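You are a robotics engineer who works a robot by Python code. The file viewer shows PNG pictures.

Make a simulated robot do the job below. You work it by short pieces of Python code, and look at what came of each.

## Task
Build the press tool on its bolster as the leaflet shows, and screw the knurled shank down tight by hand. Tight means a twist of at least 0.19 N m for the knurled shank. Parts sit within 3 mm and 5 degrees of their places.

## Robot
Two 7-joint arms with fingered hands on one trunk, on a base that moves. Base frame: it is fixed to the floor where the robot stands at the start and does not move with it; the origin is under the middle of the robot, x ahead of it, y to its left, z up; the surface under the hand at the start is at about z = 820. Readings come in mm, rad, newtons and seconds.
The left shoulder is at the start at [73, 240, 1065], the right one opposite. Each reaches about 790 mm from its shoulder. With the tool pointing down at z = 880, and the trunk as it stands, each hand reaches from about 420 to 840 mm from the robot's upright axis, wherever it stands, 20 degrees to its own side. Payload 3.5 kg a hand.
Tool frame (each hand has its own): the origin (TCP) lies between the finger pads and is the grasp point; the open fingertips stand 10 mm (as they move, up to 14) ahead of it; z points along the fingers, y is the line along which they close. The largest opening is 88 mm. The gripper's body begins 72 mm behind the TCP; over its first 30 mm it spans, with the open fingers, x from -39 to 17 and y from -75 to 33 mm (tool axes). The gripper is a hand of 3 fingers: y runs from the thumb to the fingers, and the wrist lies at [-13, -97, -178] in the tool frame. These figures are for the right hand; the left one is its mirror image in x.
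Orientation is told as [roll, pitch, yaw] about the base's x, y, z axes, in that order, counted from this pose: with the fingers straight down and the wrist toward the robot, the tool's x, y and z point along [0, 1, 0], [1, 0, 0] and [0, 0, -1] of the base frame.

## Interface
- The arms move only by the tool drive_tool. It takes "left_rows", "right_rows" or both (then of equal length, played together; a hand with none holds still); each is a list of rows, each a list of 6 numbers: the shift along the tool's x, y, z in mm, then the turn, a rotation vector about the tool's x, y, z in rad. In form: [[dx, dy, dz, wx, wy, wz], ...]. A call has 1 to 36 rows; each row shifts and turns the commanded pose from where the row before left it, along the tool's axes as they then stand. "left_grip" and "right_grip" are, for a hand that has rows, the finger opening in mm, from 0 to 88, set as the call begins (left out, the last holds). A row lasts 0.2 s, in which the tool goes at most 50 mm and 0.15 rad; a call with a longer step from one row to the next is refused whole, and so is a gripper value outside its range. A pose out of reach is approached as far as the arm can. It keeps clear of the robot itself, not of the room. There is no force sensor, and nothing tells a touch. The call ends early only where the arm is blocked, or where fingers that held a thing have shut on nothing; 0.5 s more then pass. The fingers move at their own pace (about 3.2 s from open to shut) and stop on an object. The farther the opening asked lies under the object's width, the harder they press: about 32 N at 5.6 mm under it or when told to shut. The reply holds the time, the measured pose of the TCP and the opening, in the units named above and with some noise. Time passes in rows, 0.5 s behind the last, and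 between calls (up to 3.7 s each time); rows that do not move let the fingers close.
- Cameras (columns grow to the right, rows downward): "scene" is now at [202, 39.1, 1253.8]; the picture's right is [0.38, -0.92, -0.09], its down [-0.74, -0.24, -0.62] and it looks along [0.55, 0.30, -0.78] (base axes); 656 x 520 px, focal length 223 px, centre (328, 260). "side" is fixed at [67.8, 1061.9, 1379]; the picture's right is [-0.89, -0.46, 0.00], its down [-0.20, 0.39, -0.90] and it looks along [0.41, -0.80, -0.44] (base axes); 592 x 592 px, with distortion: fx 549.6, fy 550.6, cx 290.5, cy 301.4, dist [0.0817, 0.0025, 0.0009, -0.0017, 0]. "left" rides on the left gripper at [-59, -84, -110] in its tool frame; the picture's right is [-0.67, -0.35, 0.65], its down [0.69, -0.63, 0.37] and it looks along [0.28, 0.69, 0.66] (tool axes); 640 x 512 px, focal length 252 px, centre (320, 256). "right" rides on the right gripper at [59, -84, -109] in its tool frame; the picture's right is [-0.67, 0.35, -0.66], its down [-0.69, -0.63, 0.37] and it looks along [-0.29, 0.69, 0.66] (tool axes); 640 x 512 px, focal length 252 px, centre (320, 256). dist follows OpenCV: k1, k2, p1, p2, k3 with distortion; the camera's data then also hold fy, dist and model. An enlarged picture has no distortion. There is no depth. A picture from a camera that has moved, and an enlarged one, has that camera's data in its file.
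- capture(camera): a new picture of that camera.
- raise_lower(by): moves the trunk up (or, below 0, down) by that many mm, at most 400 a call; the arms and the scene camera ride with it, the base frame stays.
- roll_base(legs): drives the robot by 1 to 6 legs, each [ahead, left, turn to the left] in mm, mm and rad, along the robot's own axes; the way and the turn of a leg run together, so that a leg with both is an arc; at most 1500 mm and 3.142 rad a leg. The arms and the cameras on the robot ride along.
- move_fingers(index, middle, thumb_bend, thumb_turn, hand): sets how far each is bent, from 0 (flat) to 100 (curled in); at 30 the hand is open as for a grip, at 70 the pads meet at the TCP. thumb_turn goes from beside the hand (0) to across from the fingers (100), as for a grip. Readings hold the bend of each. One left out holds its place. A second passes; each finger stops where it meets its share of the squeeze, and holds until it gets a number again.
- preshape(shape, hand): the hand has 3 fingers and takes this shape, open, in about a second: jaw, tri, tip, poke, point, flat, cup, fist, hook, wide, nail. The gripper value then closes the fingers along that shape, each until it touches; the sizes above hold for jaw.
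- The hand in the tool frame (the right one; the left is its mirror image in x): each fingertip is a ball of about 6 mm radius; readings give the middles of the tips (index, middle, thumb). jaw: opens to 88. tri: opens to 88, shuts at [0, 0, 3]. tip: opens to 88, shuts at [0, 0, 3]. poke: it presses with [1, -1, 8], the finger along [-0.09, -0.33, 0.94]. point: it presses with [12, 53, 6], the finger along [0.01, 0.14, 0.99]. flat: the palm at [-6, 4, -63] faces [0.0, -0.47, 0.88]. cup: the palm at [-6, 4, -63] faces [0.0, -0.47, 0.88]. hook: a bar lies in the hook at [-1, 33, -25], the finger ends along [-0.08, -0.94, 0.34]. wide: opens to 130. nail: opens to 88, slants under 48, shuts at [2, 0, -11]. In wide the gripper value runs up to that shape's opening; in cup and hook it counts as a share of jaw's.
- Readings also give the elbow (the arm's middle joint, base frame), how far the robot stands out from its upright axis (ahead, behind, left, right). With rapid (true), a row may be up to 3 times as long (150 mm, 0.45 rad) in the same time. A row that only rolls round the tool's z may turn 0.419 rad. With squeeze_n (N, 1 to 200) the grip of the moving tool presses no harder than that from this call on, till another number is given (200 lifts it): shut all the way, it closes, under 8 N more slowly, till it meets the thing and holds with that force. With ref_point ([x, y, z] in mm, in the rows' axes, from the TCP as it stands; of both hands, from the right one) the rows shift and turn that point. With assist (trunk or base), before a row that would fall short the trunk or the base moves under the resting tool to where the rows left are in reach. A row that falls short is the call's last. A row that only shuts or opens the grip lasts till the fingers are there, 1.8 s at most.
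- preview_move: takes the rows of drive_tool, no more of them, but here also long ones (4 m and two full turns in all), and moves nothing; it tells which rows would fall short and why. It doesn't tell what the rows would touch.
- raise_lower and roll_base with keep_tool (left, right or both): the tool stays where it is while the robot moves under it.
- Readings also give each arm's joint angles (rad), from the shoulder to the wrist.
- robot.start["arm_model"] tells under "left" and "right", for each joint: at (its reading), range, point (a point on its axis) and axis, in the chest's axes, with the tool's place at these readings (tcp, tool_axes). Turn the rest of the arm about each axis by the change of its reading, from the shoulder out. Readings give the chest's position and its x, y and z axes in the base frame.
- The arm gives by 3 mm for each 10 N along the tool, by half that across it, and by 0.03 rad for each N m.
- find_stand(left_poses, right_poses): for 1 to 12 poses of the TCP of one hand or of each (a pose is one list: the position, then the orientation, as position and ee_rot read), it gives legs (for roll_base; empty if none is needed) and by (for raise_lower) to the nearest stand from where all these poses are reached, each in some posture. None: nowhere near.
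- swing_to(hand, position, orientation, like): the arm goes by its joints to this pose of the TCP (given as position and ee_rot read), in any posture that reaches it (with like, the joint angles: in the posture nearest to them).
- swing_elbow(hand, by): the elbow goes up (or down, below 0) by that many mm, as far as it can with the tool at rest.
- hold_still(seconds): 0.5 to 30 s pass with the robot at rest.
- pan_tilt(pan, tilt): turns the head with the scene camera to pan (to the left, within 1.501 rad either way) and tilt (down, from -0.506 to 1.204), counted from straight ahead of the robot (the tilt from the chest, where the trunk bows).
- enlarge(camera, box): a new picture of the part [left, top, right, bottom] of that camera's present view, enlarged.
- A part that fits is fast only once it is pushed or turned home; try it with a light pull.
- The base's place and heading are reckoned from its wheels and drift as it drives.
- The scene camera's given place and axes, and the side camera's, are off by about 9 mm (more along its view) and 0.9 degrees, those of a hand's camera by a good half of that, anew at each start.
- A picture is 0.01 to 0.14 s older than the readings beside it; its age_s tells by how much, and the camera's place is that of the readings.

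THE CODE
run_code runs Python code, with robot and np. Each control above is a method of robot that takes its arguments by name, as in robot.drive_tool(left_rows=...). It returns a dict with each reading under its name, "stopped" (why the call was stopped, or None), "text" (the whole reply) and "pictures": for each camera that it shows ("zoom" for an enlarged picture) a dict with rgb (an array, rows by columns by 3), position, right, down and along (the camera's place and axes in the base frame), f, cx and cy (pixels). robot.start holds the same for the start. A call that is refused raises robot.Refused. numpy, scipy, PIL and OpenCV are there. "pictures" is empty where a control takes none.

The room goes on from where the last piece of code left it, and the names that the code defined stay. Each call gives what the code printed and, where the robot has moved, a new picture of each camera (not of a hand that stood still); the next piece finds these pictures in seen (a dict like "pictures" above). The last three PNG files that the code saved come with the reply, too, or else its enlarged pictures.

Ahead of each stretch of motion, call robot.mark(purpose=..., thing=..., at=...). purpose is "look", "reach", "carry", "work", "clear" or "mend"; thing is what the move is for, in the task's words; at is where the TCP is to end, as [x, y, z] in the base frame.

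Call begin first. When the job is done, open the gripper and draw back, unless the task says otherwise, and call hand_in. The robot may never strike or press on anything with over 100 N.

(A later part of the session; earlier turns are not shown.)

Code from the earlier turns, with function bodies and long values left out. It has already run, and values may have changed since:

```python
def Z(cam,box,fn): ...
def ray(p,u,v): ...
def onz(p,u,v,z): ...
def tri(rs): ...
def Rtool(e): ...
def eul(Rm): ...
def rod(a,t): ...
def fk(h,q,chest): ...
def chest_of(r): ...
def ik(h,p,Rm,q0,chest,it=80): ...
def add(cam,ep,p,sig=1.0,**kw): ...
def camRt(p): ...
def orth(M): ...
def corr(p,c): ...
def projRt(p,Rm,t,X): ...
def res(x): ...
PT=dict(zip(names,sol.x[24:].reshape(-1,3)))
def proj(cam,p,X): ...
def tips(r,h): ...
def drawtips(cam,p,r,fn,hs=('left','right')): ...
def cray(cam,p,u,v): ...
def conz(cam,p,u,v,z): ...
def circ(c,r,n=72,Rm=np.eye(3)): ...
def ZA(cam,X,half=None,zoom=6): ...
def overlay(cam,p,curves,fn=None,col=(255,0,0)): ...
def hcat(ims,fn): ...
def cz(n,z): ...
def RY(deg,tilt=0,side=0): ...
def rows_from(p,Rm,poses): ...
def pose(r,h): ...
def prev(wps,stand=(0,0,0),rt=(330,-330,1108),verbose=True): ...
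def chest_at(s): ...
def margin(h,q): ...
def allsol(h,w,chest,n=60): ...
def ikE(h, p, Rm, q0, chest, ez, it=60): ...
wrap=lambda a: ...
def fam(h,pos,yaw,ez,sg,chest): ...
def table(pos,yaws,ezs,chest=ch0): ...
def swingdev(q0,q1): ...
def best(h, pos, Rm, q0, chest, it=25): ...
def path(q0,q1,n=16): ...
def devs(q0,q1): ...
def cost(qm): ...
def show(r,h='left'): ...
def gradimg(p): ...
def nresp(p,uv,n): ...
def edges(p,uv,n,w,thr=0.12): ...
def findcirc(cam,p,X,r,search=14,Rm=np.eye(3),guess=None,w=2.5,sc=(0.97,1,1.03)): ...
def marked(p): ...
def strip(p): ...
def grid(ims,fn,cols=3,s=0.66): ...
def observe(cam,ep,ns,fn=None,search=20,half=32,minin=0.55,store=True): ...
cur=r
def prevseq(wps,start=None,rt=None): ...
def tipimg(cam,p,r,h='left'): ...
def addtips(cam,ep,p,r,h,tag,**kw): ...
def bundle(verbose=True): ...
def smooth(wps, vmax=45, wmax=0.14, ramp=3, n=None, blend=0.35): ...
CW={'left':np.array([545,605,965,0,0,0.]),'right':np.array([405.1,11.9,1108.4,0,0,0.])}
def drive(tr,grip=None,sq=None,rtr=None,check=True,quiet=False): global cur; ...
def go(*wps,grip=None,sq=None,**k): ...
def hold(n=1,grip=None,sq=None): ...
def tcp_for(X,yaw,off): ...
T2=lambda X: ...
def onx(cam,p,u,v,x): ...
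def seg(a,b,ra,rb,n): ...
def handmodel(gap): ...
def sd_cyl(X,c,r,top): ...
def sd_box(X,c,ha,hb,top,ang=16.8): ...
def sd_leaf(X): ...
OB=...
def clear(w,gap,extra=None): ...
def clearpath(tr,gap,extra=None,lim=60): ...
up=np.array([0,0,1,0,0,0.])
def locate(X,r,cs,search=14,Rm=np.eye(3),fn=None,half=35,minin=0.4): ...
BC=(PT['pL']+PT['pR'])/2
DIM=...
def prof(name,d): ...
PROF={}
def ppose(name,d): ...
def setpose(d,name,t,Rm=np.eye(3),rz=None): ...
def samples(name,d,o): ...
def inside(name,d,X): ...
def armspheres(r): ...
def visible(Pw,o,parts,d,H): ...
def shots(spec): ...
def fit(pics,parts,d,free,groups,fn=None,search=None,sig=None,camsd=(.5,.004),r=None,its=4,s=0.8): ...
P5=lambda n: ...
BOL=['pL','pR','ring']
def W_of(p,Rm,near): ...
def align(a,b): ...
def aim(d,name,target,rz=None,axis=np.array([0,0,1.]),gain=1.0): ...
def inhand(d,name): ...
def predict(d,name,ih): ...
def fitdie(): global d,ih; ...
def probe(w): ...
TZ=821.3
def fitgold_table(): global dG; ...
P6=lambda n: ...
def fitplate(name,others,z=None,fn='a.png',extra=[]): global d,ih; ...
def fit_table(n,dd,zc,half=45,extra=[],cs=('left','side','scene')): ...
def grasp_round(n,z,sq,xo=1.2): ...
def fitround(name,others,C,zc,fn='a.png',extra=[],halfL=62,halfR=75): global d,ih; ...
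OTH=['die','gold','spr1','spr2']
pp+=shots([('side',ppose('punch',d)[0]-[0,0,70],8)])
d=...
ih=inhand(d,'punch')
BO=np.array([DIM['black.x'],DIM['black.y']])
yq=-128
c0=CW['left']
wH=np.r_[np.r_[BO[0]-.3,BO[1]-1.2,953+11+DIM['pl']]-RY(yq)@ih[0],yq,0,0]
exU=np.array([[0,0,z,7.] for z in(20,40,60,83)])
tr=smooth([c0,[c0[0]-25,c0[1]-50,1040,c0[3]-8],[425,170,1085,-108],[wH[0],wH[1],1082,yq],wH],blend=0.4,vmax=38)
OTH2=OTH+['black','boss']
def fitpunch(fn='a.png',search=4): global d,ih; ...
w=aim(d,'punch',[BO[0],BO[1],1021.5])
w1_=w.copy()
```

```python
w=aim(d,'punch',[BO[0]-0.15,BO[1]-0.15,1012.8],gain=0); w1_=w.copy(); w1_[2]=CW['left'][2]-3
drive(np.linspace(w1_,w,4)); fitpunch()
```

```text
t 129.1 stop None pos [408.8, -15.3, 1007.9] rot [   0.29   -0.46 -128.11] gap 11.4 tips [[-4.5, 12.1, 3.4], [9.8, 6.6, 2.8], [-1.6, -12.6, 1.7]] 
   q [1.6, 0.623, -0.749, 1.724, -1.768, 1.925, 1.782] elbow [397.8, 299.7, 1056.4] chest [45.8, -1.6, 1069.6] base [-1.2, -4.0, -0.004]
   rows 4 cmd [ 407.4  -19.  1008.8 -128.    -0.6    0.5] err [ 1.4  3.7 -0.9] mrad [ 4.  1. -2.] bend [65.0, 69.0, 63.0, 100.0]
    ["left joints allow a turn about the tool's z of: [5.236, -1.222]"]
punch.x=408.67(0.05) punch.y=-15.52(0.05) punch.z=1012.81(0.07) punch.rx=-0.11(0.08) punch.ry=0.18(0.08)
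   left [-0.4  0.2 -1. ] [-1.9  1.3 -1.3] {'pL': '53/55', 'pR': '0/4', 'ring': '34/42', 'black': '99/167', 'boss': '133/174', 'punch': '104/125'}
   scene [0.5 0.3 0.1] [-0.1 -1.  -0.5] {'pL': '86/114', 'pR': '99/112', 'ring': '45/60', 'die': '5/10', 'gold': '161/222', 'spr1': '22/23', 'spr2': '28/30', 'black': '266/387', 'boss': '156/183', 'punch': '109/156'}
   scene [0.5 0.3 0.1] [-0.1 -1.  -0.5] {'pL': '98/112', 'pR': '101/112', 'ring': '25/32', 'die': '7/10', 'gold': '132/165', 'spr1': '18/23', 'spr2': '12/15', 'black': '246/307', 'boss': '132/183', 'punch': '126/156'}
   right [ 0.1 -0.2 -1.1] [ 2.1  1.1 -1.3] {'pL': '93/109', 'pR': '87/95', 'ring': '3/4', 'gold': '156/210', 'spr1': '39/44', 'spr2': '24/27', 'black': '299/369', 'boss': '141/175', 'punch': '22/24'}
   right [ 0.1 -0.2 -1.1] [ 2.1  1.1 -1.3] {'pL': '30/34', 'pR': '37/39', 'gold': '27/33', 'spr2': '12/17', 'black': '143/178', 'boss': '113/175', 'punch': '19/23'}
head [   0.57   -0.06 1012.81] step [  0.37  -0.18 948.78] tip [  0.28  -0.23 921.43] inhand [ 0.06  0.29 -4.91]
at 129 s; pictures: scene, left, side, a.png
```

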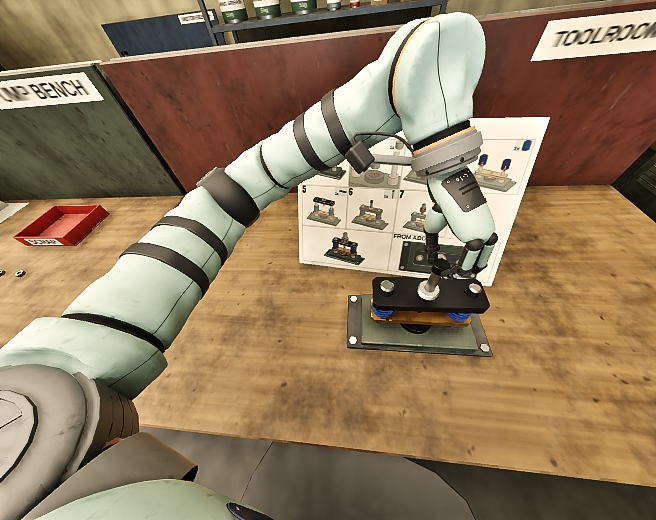

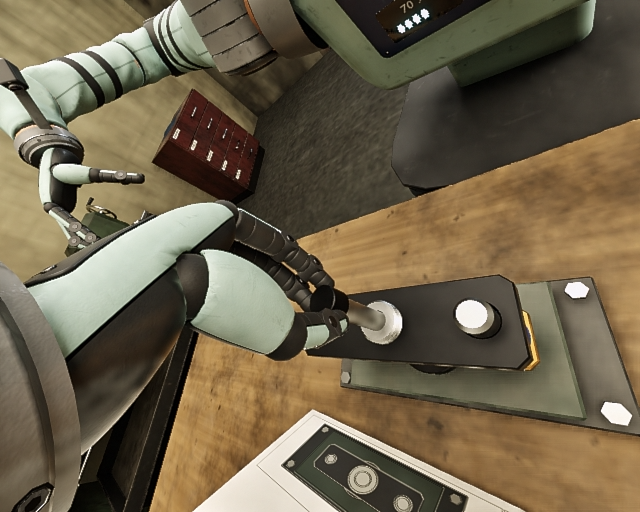

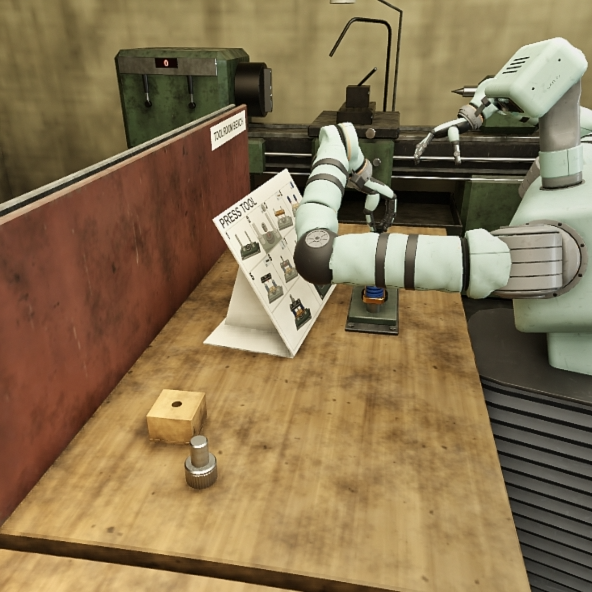

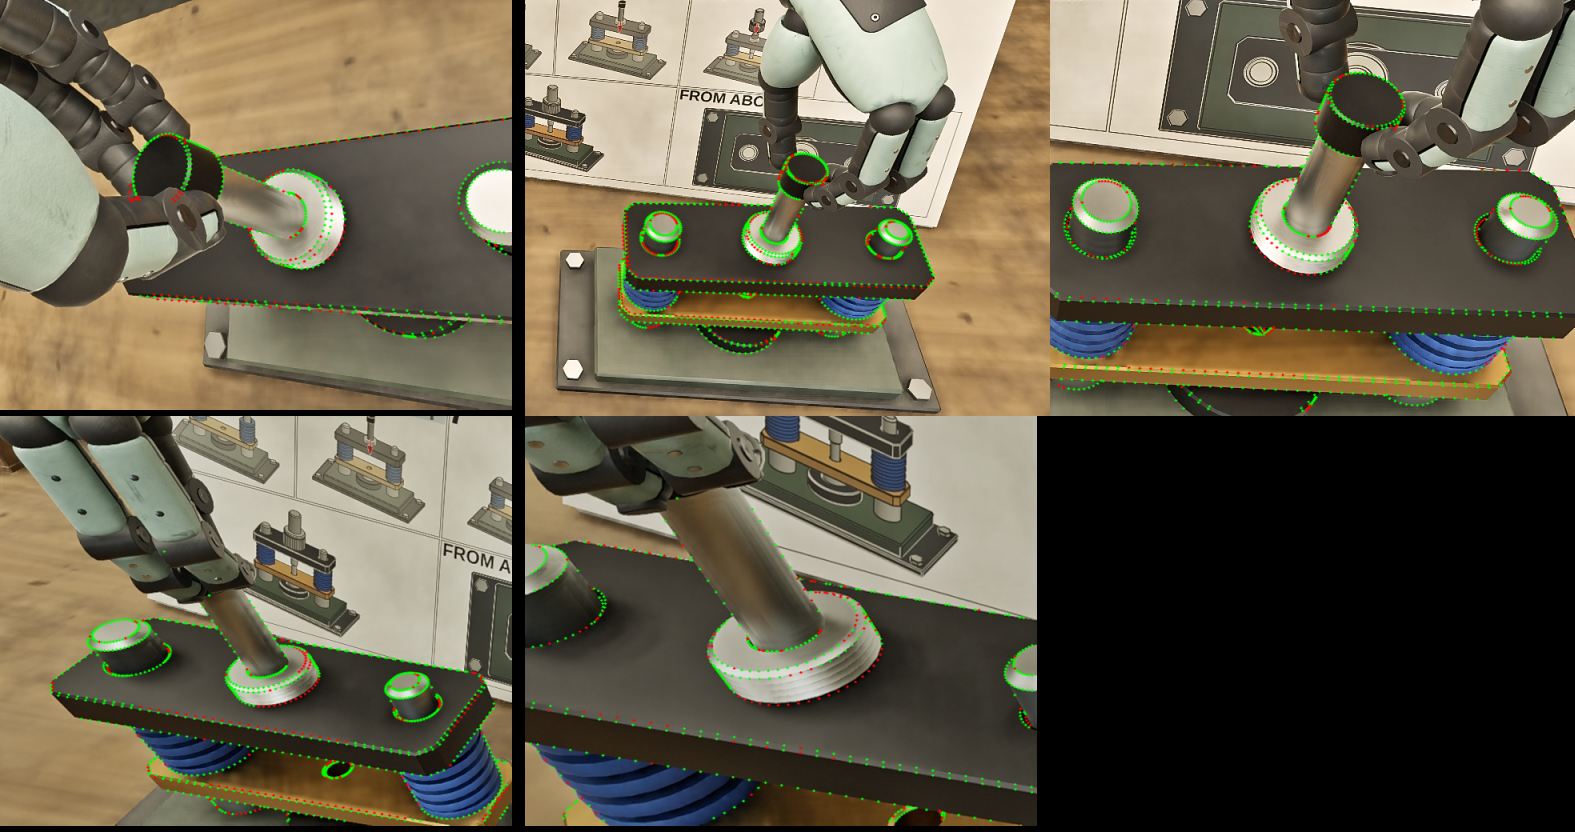

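```python
w=aim(d,'punch',[BO[0]+0.2,BO[1],967.6],gain=0); go(w,vmax=8,ramp=2); fitpunch()
```

```text
t 131.0 stop None pos [407.4, -17.2, 963.2] rot [   0.4    -0.34 -128.11] gap 9.5 tips [[-4.5, 12.1, 3.4], [9.2, 8.5, 3.1], [-1.3, -12.8, 3.1]] 
   q [1.51, 0.621, -0.791, 1.77, -1.806, 1.855, 1.78] elbow [395.5, 307.5, 1029.1] chest [45.6, -1.6, 1069.7] base [-1.2, -4.0, -0.004]
   rows 8 cmd [ 407.1  -18.9  963.6 -128.    -0.6    0.5] err [ 0.3  1.7 -0.4] mrad [ 4. -2. -2.] bend [65.0, 69.0, 65.0, 100.0]
    ["left joints allow a turn about the tool's z of: [5.236, -1.222]"]
punch.x=408.06(0.05) punch.y=-15.56(0.04) punch.z=966.76(0.08) punch.rx=-0.00(0.10) punch.ry=0.22(0.07)
   left [-0.4  0.1 -0.1] [-1.1  2.5 -2.9] {'pL': '86/88', 'ring': '36/43', 'black': '111/162', 'boss': '62/85', 'punch': '74/92'}
   scene [0.4 0.4 0.3] [ 0.3 -0.9 -0.4] {'pL': '91/114', 'pR': '57/60', 'ring': '46/60', 'gold': '165/220', 'spr1': '23/23', 'spr2': '30/30', 'black': '255/364', 'boss': '58/73', 'punch': '90/139'}
   scene [0.4 0.4 0.3] [ 0.3 -0.9 -0.4] {'pL': '97/112', 'pR': '55/60', 'ring': '23/32', 'gold': '136/162', 'spr1': '20/23', 'spr2': '10/15', 'black': '237/284', 'boss': '51/73', 'punch': '100/139'}
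   right [-0.  -0.4 -1. ] [ 1.9  1.2 -1.5] {'pL': '75/87', 'pR': '97/103', 'ring': '34/52', 'gold': '165/216', 'spr1': '37/44', 'spr2': '23/27', 'black': '299/336', 'boss': '48/74', 'punch': '10/11'}
   right [-0.  -0.4 -1. ] [ 1.9  1.2 -1.5] {'pL': '11/12', 'pR': '34/36', 'gold': '11/15', 'spr2': '11/17', 'black': '117/144', 'boss': '43/74', 'punch': '7/8'}
head [ -0.05  -0.09 966.76] step [ -0.3   -0.1  902.72] tip [ -0.4   -0.1  875.37] inhand [-0.47 -1.68 -3.57]
at 131 s; pictures: scene, left, side, a.png
```

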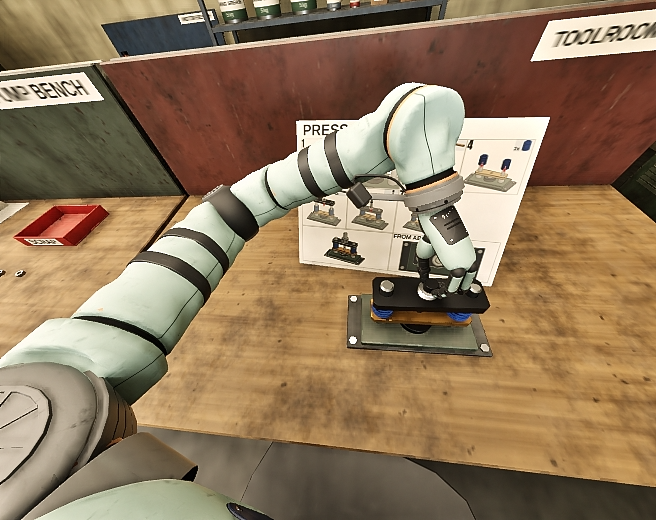

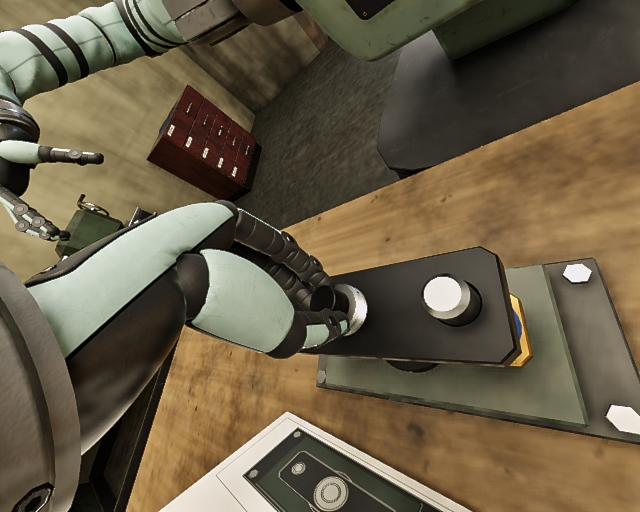

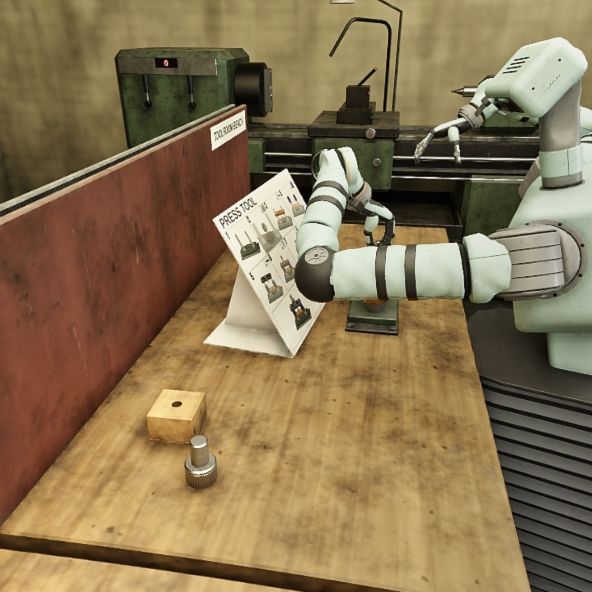

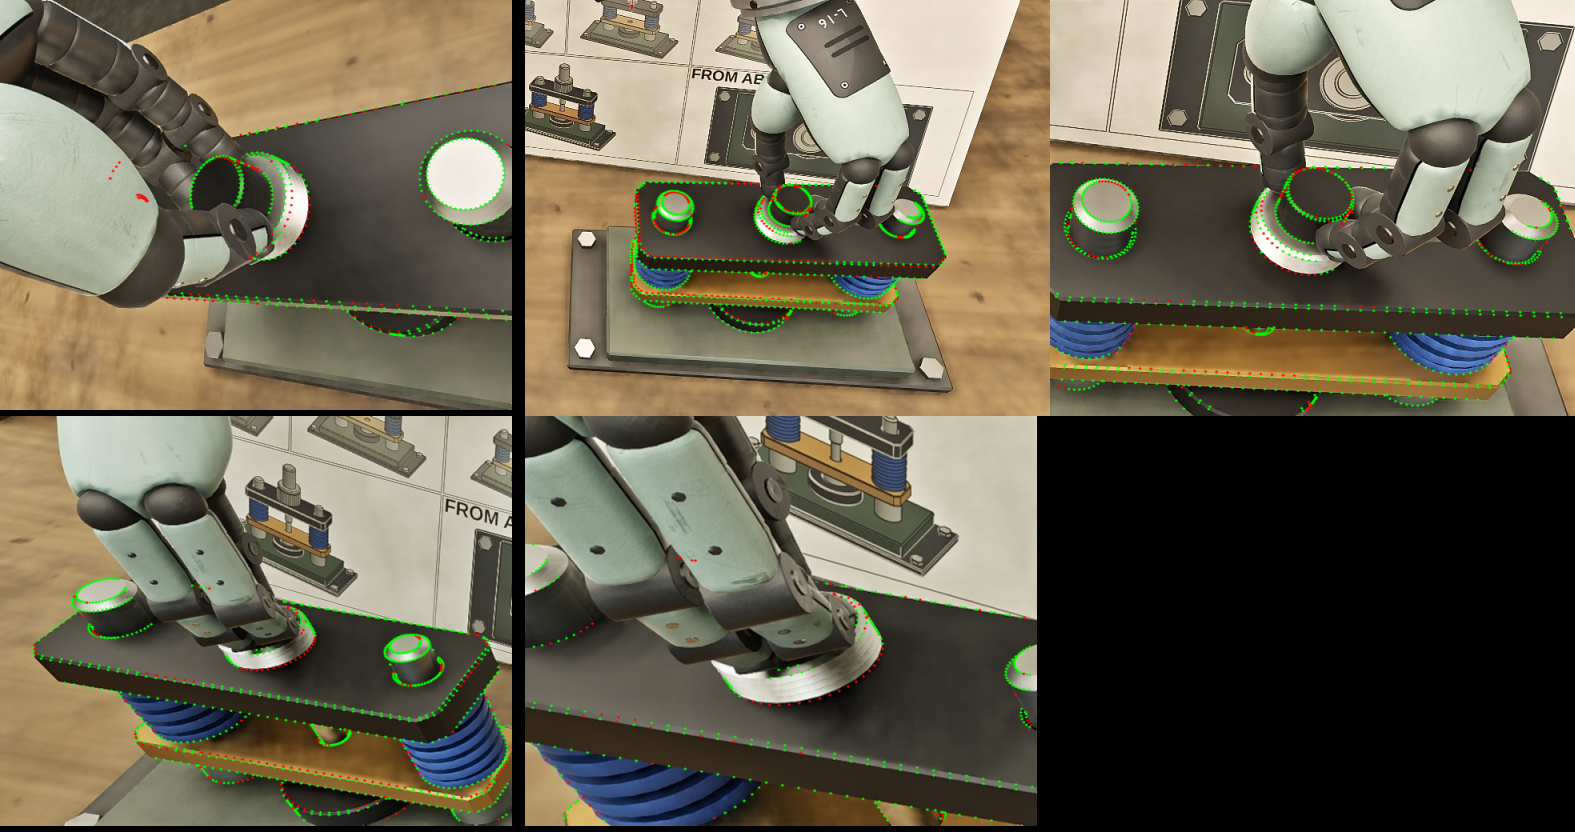

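```python
robot.mark(purpose='clear',thing='punch',at=[BC[0],BC[1],1010])
hold(1,grip=30)
X=np.r_[BO,958]
d=fit(shots([('left',X,55),('scene',X,5),('right',X,70)]),BOL+OTH2+['punch'],d,P5('punch'),[BOL+OTH2,['punch']],'b.png')
assert abs(d['punch.z']-966.5)<1
DIM.update({k:d[k] for k in P6('punch')})
c0=CW['left']; yh=-50; g=tcp_for(PT['shank'],yh,[0.5,-1.0,0])
tr=smooth([c0,[c0[0],c0[1],1030,-126],[420,330,1015,-85],[g[0],g[1],965,yh],[g[0],g[1],880,yh]],blend=0.4)
print(len(tr),clearpath(tr[:3],40),clearpath(tr[2:],60)); assert min(clearpath(tr[2:],60).values())>9
robot.mark(purpose='reach',thing='knurled shank',at=[g[0],g[1],843])
drive(tr,grip=60)
DIM.update(nr=22.6,nh=31.,nch=2.,nsr=12.5,nl=65.5,nsc=2.0,ncr=22.0,nkh=25.)
PROF['shank']=lambda d:[(0,d['nl']),(d['nsr']-d['nsc'],d['nl']),(d['nsr'],d['nl']-d['nsc']),(d['nsr'],d['nh']),(d['ncr']-d['nch'],d['nh']),(d['ncr'],d['nh']-d['nch']),(d['nr'],d['nkh']),(d['nr'],1.0),(0,1.0)]
d=dict(DIM); setpose(d,'shank',cz('shank',TZ+0.2)); d=fit_table('shank',d,32,half=52,extra=['nr','nh','nch','nsr','nl','nsc','ncr'])
```

```text
t 132.3 stop None pos [407.3, -17.1, 963.2] rot [   0.4    -0.34 -128.11] gap 28.0 tips [[-4.6, 20.5, 3.5], [10.3, 21.2, 3.2], [0.4, -22.2, 3.0]] 
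   q [1.508, 0.621, -0.791, 1.77, -1.806, 1.855, 1.78] elbow [394.2, 304.0, 1027.9] chest [45.5, -1.6, 1069.6] base [-1.2, -4.0, -0.004]
   rows 1 cmd [ 407.1  -18.9  963.6 -128.    -0.6    0.5] err [ 0.2  1.8 -0.4] mrad [ 4. -2. -2.] bend [56.0, 56.0, 58.0, 100.0]
    ["left joints allow a turn about the tool's z of: [5.236, -1.222]"]
punch.x=407.83(0.04) punch.y=-15.38(0.05) punch.z=966.93(0.08) punch.rx=0.05(0.14) punch.ry=0.08(0.09)
   left [-0.3  0.1 -0.2] [-0.9  1.7 -2.7] {'pL': '56/57', 'pR': '0/7', 'ring': '36/43', 'black': '84/136', 'boss': '58/75', 'punch': '116/145'}
   scene [0.5 0.4 0.3] [ 0.4 -1.   0. ] {'pL': '96/114', 'pR': '24/28', 'ring': '46/60', 'gold': '159/220', 'spr1': '22/23', 'spr2': '29/30', 'black': '276/351', 'boss': '84/114', 'punch': '115/152'}
   right [-0.1 -0.3 -0.7] [ 2.   0.8 -1.3] {'pL': '65/77', 'pR': '86/94', 'gold': '95/133', 'spr1': '6/11', 'spr2': '22/27', 'black': '256/284', 'boss': '29/61', 'punch': '16/24'}
20 {'pL': 38.4, 'pR': 29.4} {'table': 48.5, 'block': 25.9, 'shank': 15.5, 'pL': 55.3}
t 137.5 stop None pos [450.6, 600.7, 880.6] rot [  0.    -0.17 -49.96] gap 62.0 tips [[-4.9, 35.7, 3.2], [10.3, 36.4, 3.0], [0.2, -36.9, 2.7]] 
   q [0.342, 1.511, 0.033, 1.037, -1.611, 1.768, 1.274] elbow [147.0, 536.4, 1042.2] chest [45.5, 0.8, 1069.2] base [-1.2, -4.0, -0.004]
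   rows 20 cmd [447.8 597.5 880.  -50.    0.    0. ] err [2.8 3.2 0.6] mrad [-2. -2.  1.] bend [43.0, 43.0, 41.0, 99.0]
    ["left joints allow a turn about the tool's z of: [0.698, -1.047]"]
shank.x=447.77(0.39) shank.y=598.40(0.35) shank.z=819.92(0.40) nr=22.02(0.04) nh=31.22(0.08) nch=2.04(0.03) nsr=12.45(0.02) nl=67.16(0.10) nsc=2.02(0.03) ncr=21.99(0.03)
   left [ 0.   0.1 -0. ] [ 0.8 -0.1 -1.2] {'shank': '235/286'}
   side [-0.  -0.   0.1] [ 0.2 -0.2 -0.5] {'shank': '205/222'}
   scene [ 0.   0.  -0.1] [ 0.2  0.7 -0.7] {'shank': '258/286'}
in tool [-3.6 -0.2 60.7]
at 137 s; pictures: scene, left, side, b.png, a.png
```

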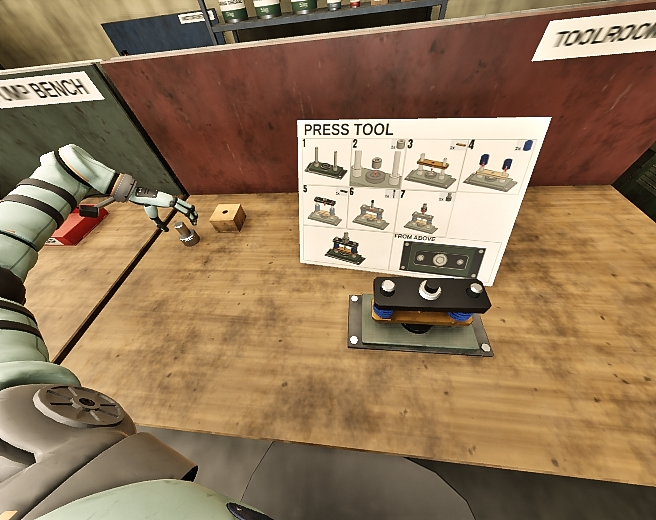

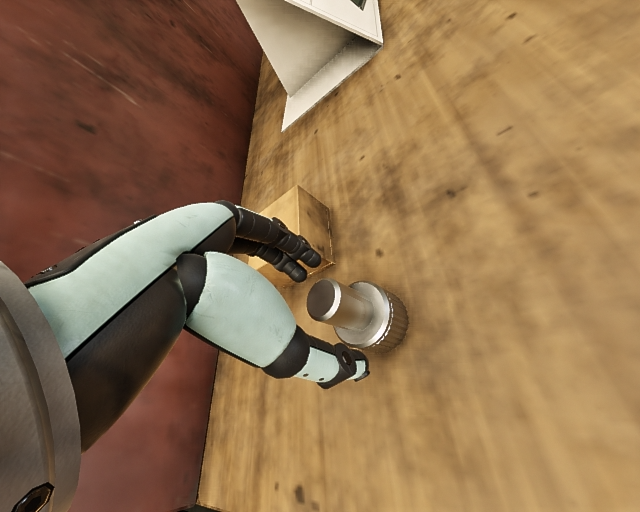

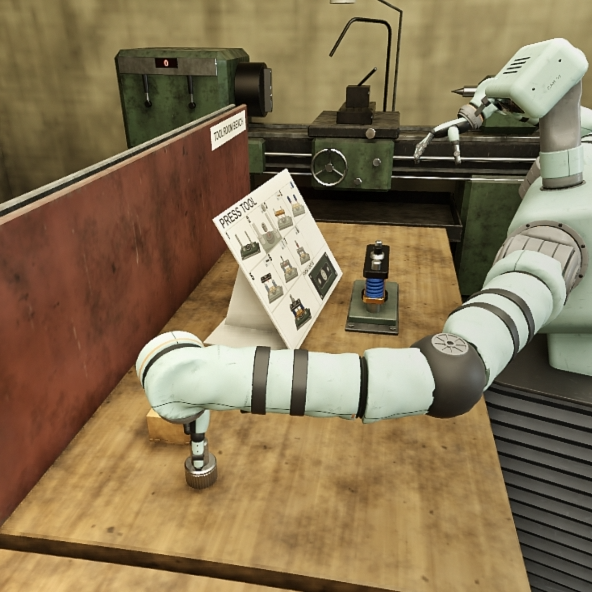

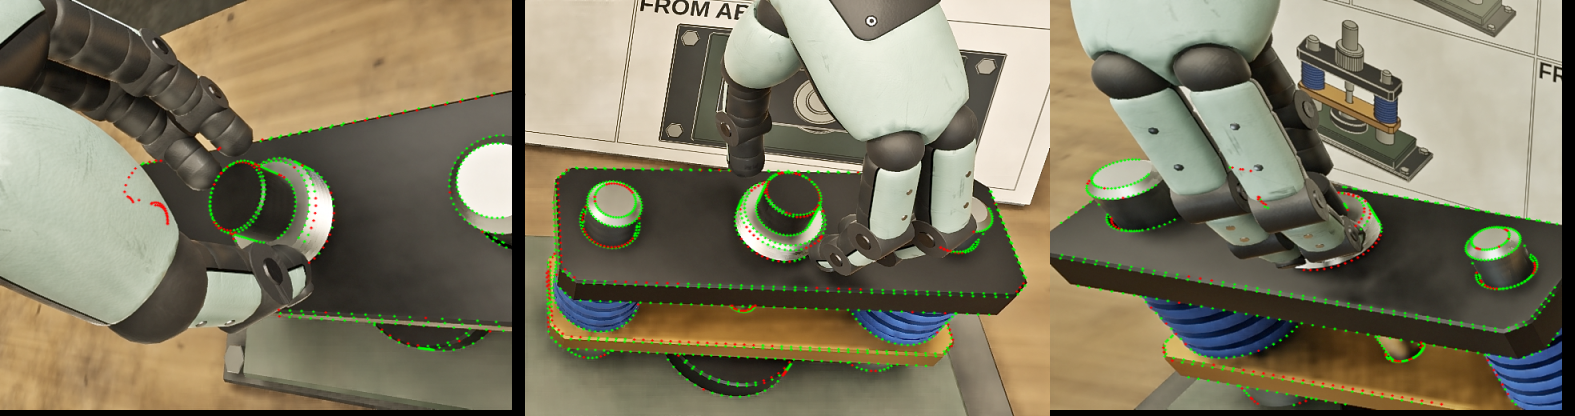

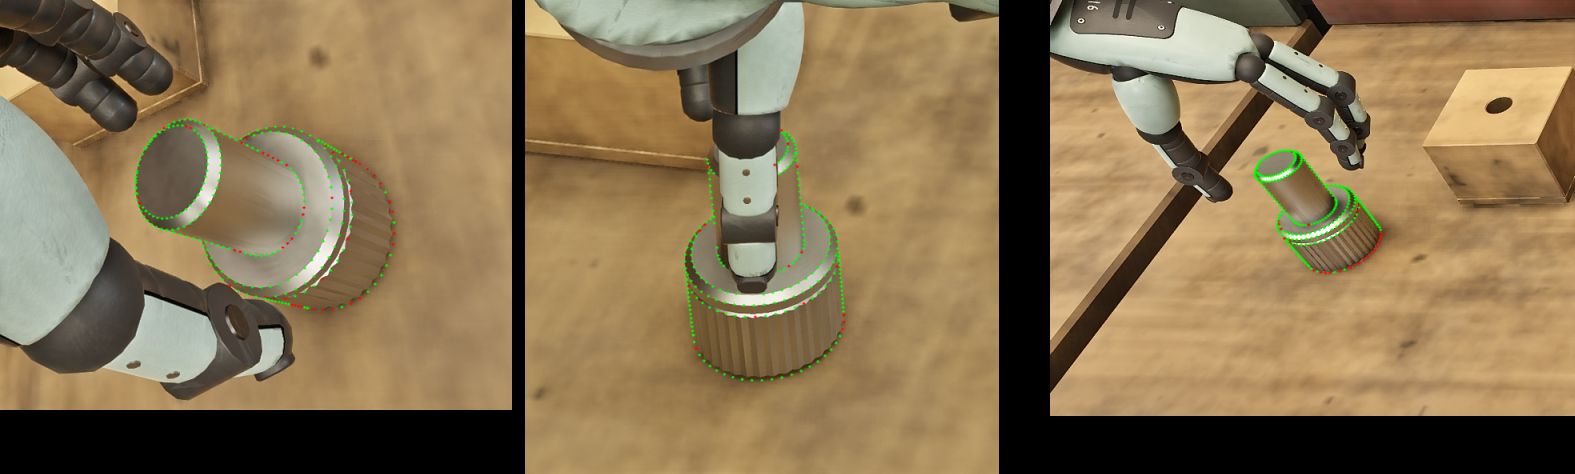

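```python
DIM.update(nr=22.0,nh=30.05,nch=2.03,nsr=12.47,nl=66.,nsc=2.02,ncr=22.0,nkh=24.)
PROF['shank']=lambda d:[(0,d['nl']),(d['nsr']-d['nsc'],d['nl']),(d['nsr'],d['nl']-d['nsc']),(d['nsr'],d['nh']),(d['nr']-d['nch'],d['nh']),(d['nr'],d['nh']-d['nch']),(d['nr'],0.3),(0,0.3)]
d.update(DIM); d['shank.z']+=1.16
c0=CW['left']; w=np.r_[c0[:3]+RY(yh)@[-3.9,0.6,0],yh,0,0]; w[2]=842.8; print(clear(w,62)); assert clear(w,62)['block']>8
go(w,vmax=11,ramp=2); print(inhand(d,'shank')[0])
hold(1,grip=0,sq=24)
X=ppose('shank',d)[0]+[0,0,32]
d=fit(shots([('left',X,52),('side',X,6),('scene',X,6)]),['shank'],d,P5('shank'),[['shank']],'b.png',camsd=(.3,.002)); ih=inhand(d,'shank'); print(ih[0])
assert 28<cur['left_finger_gap']<45
OB.pop('shank'); y0=-66
wH=np.r_[np.r_[BO[0]-.3,BO[1]-1.5,976]-RY(y0)@ih[0],y0,0,0]; c0=CW['left']; exN=np.array([[0,0,2,24.]])
tr=smooth([c0,[c0[0]-3,c0[1]-4,955,c0[3]-1],[440,250,1030,-62],[wH[0],wH[1],1032,y0],wH],blend=0.4,vmax=40)
cl=clearpath(tr[1:],40,exN); print(len(tr),cl)
robot.mark(purpose='carry',thing='knurled shank',at=[BO[0],BO[1],972])
drive(tr)
OTH3=OTH2+['punch']
def fitshank(fn='a.png',search=4,held=True):
    global d,ih
    if held: d=predict(d,'shank',ih)
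    X=np.r_[BO,d['shank.z']+15]
    pics=shots([('left',X,62),('scene',X,4.2),('right',X,78),('side',X-[0,0,15],6)])
    d=fit(pics,BOL+OTH3+['shank'],d,P5('shank')+P5('black'),[BOL+OTH3,['shank']],fn,s=0.85,search=[2.5,search],its=5); ih=inhand(d,'shank')
    print('off',(ppose('shank',d)[0]-np.r_[BO,0]).round(2),'gap to plate %.2f'%(d['shank.z']-d['black.z']-16.03),'inhand',ih[0].round(2)); return pics
fitshank();
```

```text
{'wall': 184.5, 'table': 11.3, 'leaf': 277.8, 'block': 15.4, 'shank': 5.7, 'pL': 497.5, 'pR': 612.0}
t 139.1 stop None pos [447.1, 594.7, 840.7] rot [  0.    -0.17 -49.96] gap 62.0 tips [[-4.9, 35.7, 3.2], [10.3, 36.4, 3.0], [0.2, -36.9, 2.7]] 
   q [0.293, 1.45, 0.04, 1.066, -1.606, 1.689, 1.285] elbow [140.5, 536.8, 1023.1] chest [45.5, 0.8, 1069.2] base [-1.2, -4.0, -0.004]
   rows 6 cmd [445.2 594.6 842.8 -50.    0.    0. ] err [ 1.9  0.1 -2.1] mrad [-2. -2.  1.] bend [43.0, 43.0, 41.0, 99.0]
    ["left joints allow a turn about the tool's z of: [0.698, -1.047]"]
[ 2.89  -2.462 19.611]
t 140.8 stop None pos [447.1, 594.5, 840.5] rot [ -0.11  -0.17 -49.96] gap 34.2 tips [[-5.0, 20.6, 3.2], [9.0, 20.6, 2.7], [0.0, -28.8, 3.6]] 
   q [0.291, 1.449, 0.04, 1.066, -1.606, 1.688, 1.286] elbow [140.5, 536.8, 1023.1] chest [45.6, 0.7, 1069.2] base [-1.2, -4.0, -0.004]
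   rows 1 cmd [445.2 594.6 842.8 -50.    0.    0. ] err [ 1.9 -0.1 -2.3] mrad [-4. -0.  1.] bend [57.0, 56.0, 51.0, 100.0]
    ["left joints allow a turn about the tool's z of: [0.698, -1.047]"]
shank.x=446.40(0.38) shank.y=599.87(0.39) shank.z=820.43(0.34) shank.rx=0.10(0.11) shank.ry=-0.05(0.11)
   left [-0.1 -0.  -0. ] [-0.4  0.   0.3] {'shank': '112/153'}
   side [0. 0. 0.] [-0.7  0.4 -0.4] {'shank': '113/130'}
   scene [0. 0. 0.] [-0.9  0.5 -1. ] {'shank': '220/241'}
[ 2.962 -4.622 20.051]
22 {'table': 28.7, 'block': 29.3, 'pL': 39.9, 'pR': 33.1}
t 146.4 stop None pos [408.0, -20.5, 995.0] rot [ -0.11  -0.06 -66.  ] gap 31.0 tips [[-5.0, 20.6, 3.2], [10.0, 22.0, 1.7], [1.7, -28.1, 1.7]] 
   q [1.457, 0.63, -0.637, 2.143, -2.449, 1.92, 3.016] elbow [391.8, 314.5, 1019.2] chest [45.7, -1.4, 1070.4] base [-1.2, -4.0, -0.004]
   rows 22 cmd [407.  -22.4 996.1 -66.    0.    0. ] err [ 1.   1.9 -1.1] mrad [-2.  1. -0.] bend [57.0, 56.0, 55.0, 100.0]
    ["left joints allow a turn about the tool's z of: [6.283, -0.175]"]
shank.x=409.42(0.06) shank.y=-16.28(0.06) shank.z=973.96(0.06) shank.rx=-0.39(0.07) shank.ry=1.72(0.07) black.x=408.13(0.04) black.y=-15.48(0.03) black.z=927.01(0.05) black.rx=-0.05(0.05) black.ry=0.12(0.09)
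   left [-0.6  1.4 -0.6] [-2.1 -0.  -1.1] {'pL': '32/33', 'pR': '92/100', 'ring': '43/51', 'gold': '80/100', 'spr1': '11/12', 'black': '212/240', 'boss': '77/94', 'punch': '12/14', 'shank': '112/151'}
   scene [0.5 0.3 0.2] [ 0.1 -1.3  0.1] {'pL': '68/77', 'pR': '101/112', 'ring': '49/60', 'gold': '169/221', 'spr1': '22/23', 'spr2': '27/30', 'black': '240/341', 'boss': '81/100', 'punch': '20/22', 'shank': '140/182'}
   right [-0.3 -0.3 -0.6] [1.4 0.8 0.1] {'pL': '85/90', 'pR': '88/94', 'gold': '58/80', 'spr1': '2/4', 'spr2': '25/27', 'black': '297/334', 'boss': '93/125', 'punch': '40/51', 'shank': '130/158'}
   side [ 0.   0.  -0.1] [-0.8  0.4 -2.3] {'black': '20/31', 'punch': '47/72', 'shank': '56/68'}
off [  1.32  -0.82 973.96] gap to plate 30.93 inhand [ 3.06 -3.29 21.03]
at 146 s; pictures: scene, left, side, b.png, a.png
```

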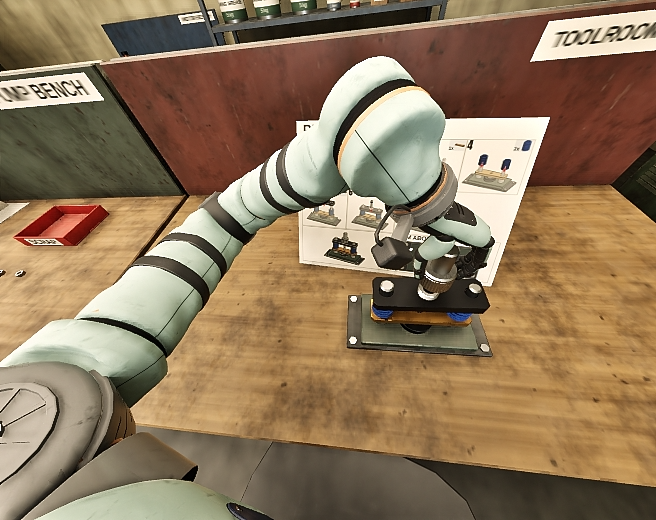

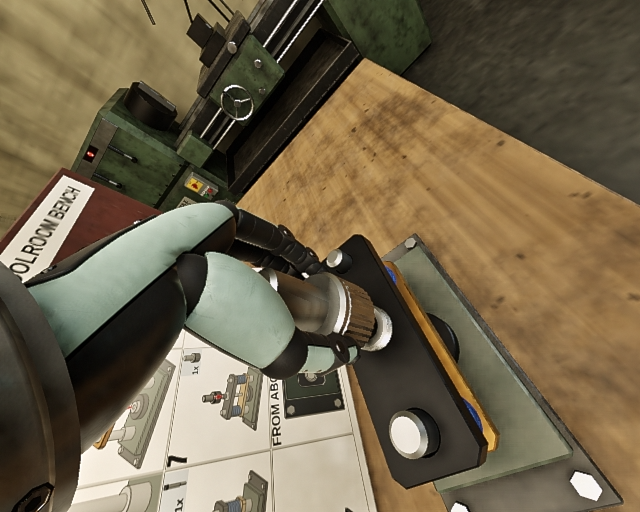

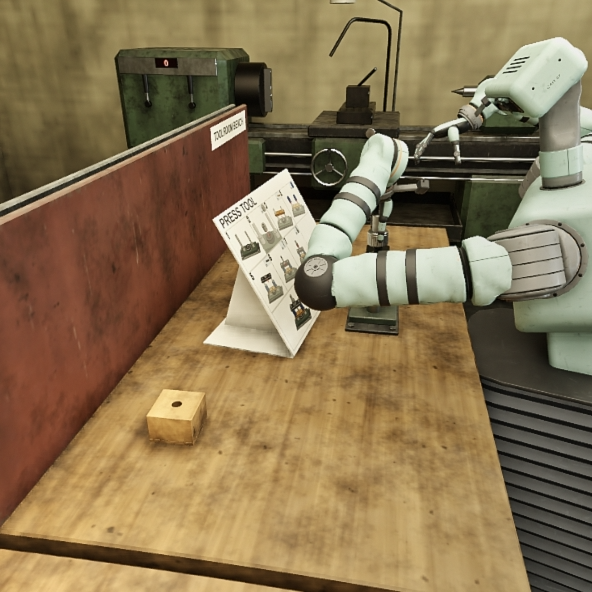

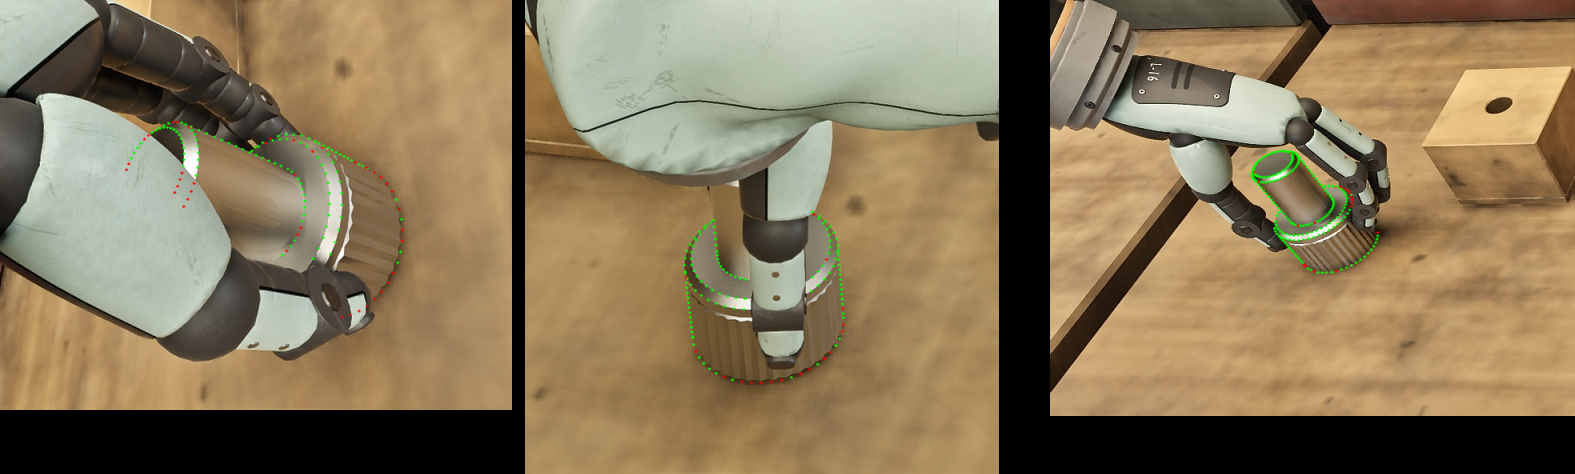

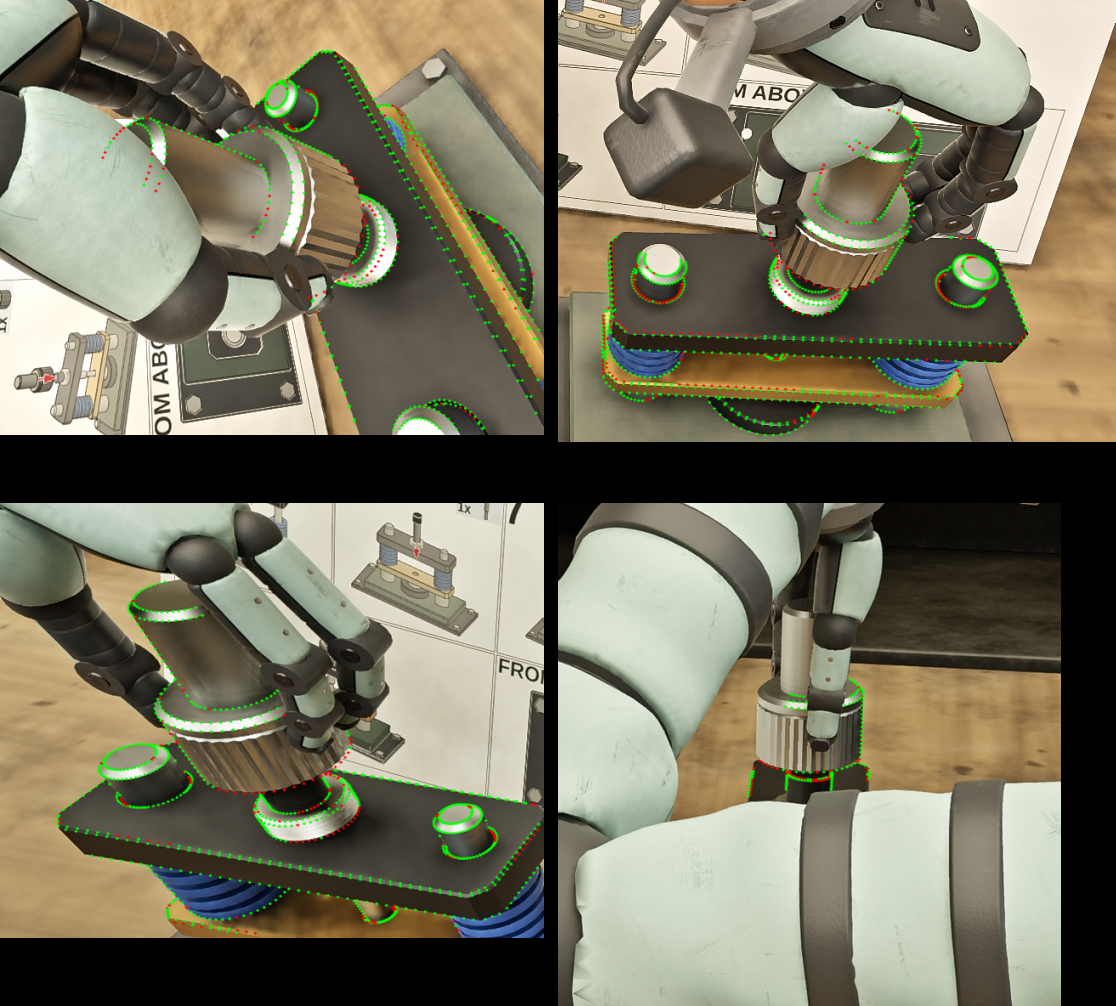

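```python
w=aim(d,'shank',[BO[0],BO[1],955.5]); w1_=w.copy(); w1_[2]=CW['left'][2]-5
drive(np.vstack([np.linspace(w1_,w,4)])); fitshank();
```

```text
t 147.6 stop None pos [407.0, -19.5, 977.3] rot [  1.55  -0.52 -66.06] gap 30.7 tips [[-5.0, 20.6, 3.2], [10.0, 22.0, 1.7], [-0.2, -28.5, 2.7]] 
   q [1.421, 0.637, -0.668, 2.183, -2.498, 1.892, 3.026] elbow [386.9, 321.8, 1008.8] chest [45.7, -1.4, 1070.4] base [-1.2, -4.0, -0.004]
   rows 4 cmd [405.  -21.7 977.5 -66.   -0.3   1.7] err [ 2.   2.2 -0.2] mrad [-4.  2. -1.] bend [57.0, 56.0, 55.0, 100.0]
    ["left joints allow a turn about the tool's z of: [6.283, -0.175]"]
shank.x=409.23(0.06) shank.y=-15.01(0.07) shank.z=956.15(0.06) shank.rx=-0.25(0.08) shank.ry=-0.04(0.07) black.x=408.18(0.04) black.y=-15.47(0.04) black.z=927.00(0.05) black.rx=0.01(0.05) black.ry=0.09(0.10)
   left [ 0.8 -0.4  0.6] [ 0.7  0.7 -2.9] {'pL': '15/15', 'pR': '67/71', 'ring': '45/53', 'gold': '89/105', 'spr1': '14/16', 'spr2': '3/4', 'black': '191/216', 'boss': '13/14', 'shank': '114/150'}
   scene [0.2 0.1 0.1] [-0.  -0.3 -0.1] {'pL': '5/12', 'pR': '100/112', 'ring': '52/60', 'gold': '169/221', 'spr1': '23/23', 'spr2': '28/30', 'black': '188/236', 'boss': '13/14', 'punch': '2/3', 'shank': '134/171'}
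   right [-0.  -0.2 -1. ] [1.3 1.  0.2] {'pL': '88/108', 'pR': '88/94', 'ring': '1/1', 'gold': '97/139', 'spr1': '10/12', 'spr2': '25/27', 'black': '280/316', 'boss': '20/39', 'punch': '8/10', 'shank': '133/154'}
   side [ 0.   0.  -0.1] [-0.6 -0.  -1.2] {'black': '19/28', 'boss': '38/42', 'shank': '37/57'}
off [  1.12   0.45 956.15] gap to plate 13.11 inhand [ 3.29 -3.38 21.22]
at 148 s; pictures: scene, left, side, a.png
```

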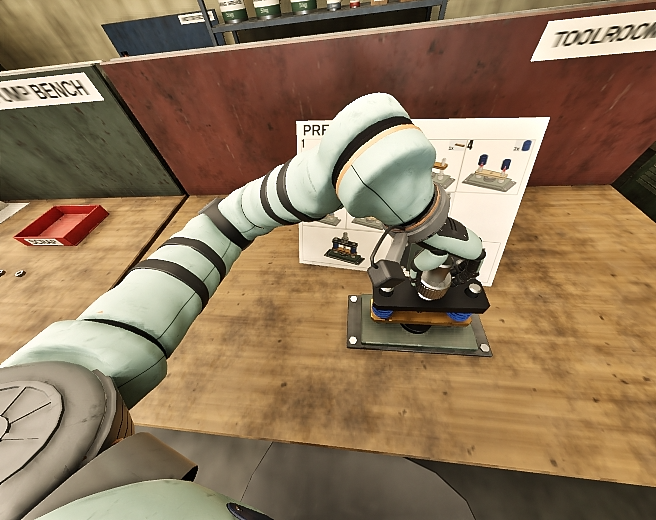

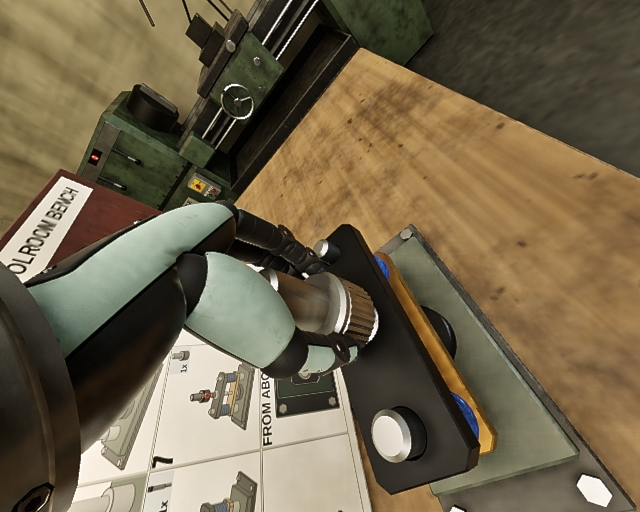

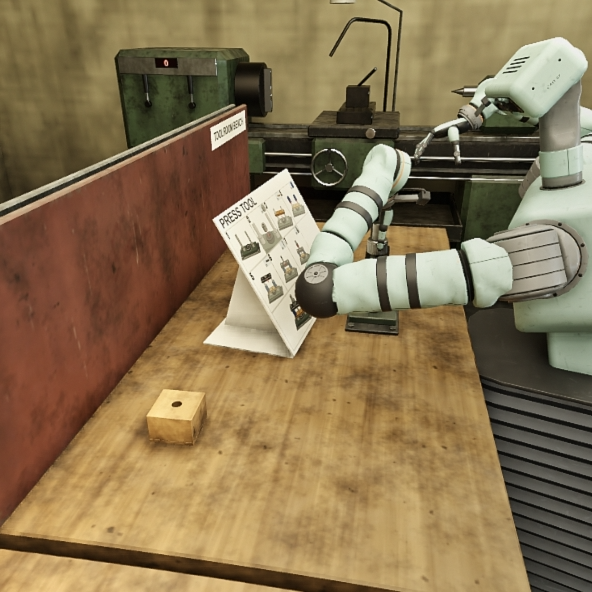

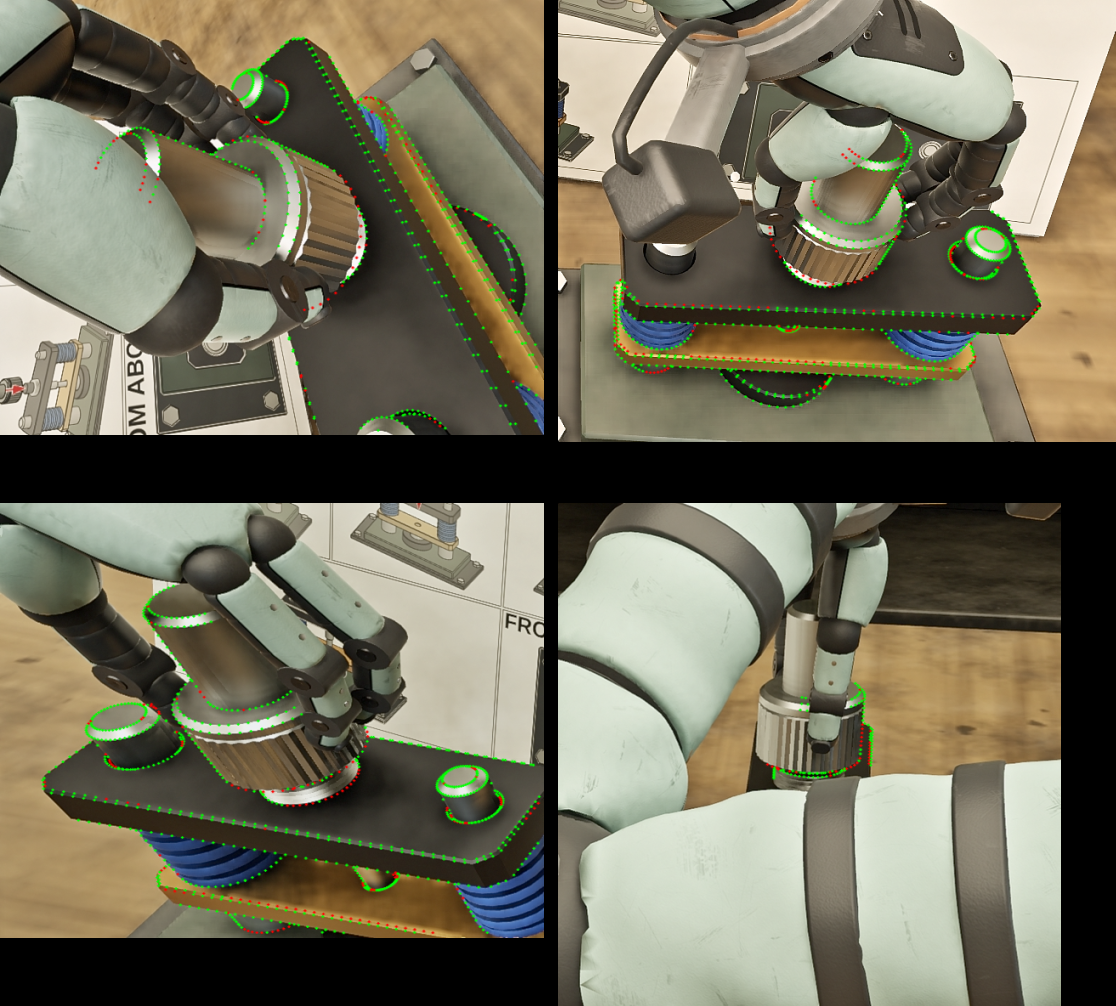

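```python
w=aim(d,'shank',[BO[0],BO[1],948.0]); w1_=w.copy(); w1_[2]=CW['left'][2]-2
drive(np.linspace(w1_,w,4)); fitshank();
```

```text
t 148.8 stop None pos [405.7, -19.8, 971.6] rot [  1.83  -0.17 -65.95] gap 30.8 tips [[-5.0, 20.6, 3.2], [10.0, 22.0, 1.7], [2.2, -29.3, 2.9]] 
   q [1.405, 0.62, -0.674, 2.185, -2.531, 1.911, 3.012] elbow [388.0, 317.8, 1000.6] chest [44.3, -0.2, 1070.3] base [-1.2, -4.0, -0.004]
   rows 4 cmd [403.9 -22.3 969.3 -66.   -0.1   1.8] err [1.8 2.5 2.3] mrad [-1. -1.  1.] bend [58.0, 56.0, 55.0, 100.0]
    ["left joints allow a turn about the tool's z of: [6.283, -0.175]"]
shank.x=408.12(0.06) shank.y=-15.63(0.07) shank.z=951.21(0.06) shank.rx=0.05(0.08) shank.ry=-0.09(0.07) black.x=408.08(0.04) black.y=-15.67(0.04) black.z=926.98(0.05) black.rx=-0.00(0.05) black.ry=0.10(0.10)
   left [-1.3  0.5  0.1] [ 1.3  0.5 -0.6] {'pL': '15/15', 'pR': '51/55', 'ring': '44/53', 'gold': '95/106', 'spr1': '14/16', 'spr2': '3/4', 'black': '190/213', 'shank': '107/151'}
   scene [ 0.3  0.3 -0.1] [ 0.2 -1.1 -0.5] {'pL': '6/12', 'pR': '99/113', 'ring': '46/60', 'gold': '162/215', 'spr1': '21/23', 'spr2': '26/28', 'black': '166/206', 'punch': '2/2', 'shank': '130/163'}
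   right [-0.1 -0.3 -0.9] [ 1.6  0.9 -0.4] {'pL': '70/84', 'pR': '87/95', 'ring': '3/4', 'gold': '104/153', 'spr1': '18/21', 'spr2': '23/27', 'black': '280/312', 'boss': '2/18', 'punch': '9/10', 'shank': '134/152'}
   side [ 0.   0.  -0.1] [-1.1 -0.  -1.5] {'black': '18/36', 'boss': '12/13', 'shank': '30/51'}
off [  0.02  -0.17 951.21] gap to plate 8.20 inhand [ 3.25 -2.88 20.5 ]
at 149 s; pictures: scene, left, side, a.png
```

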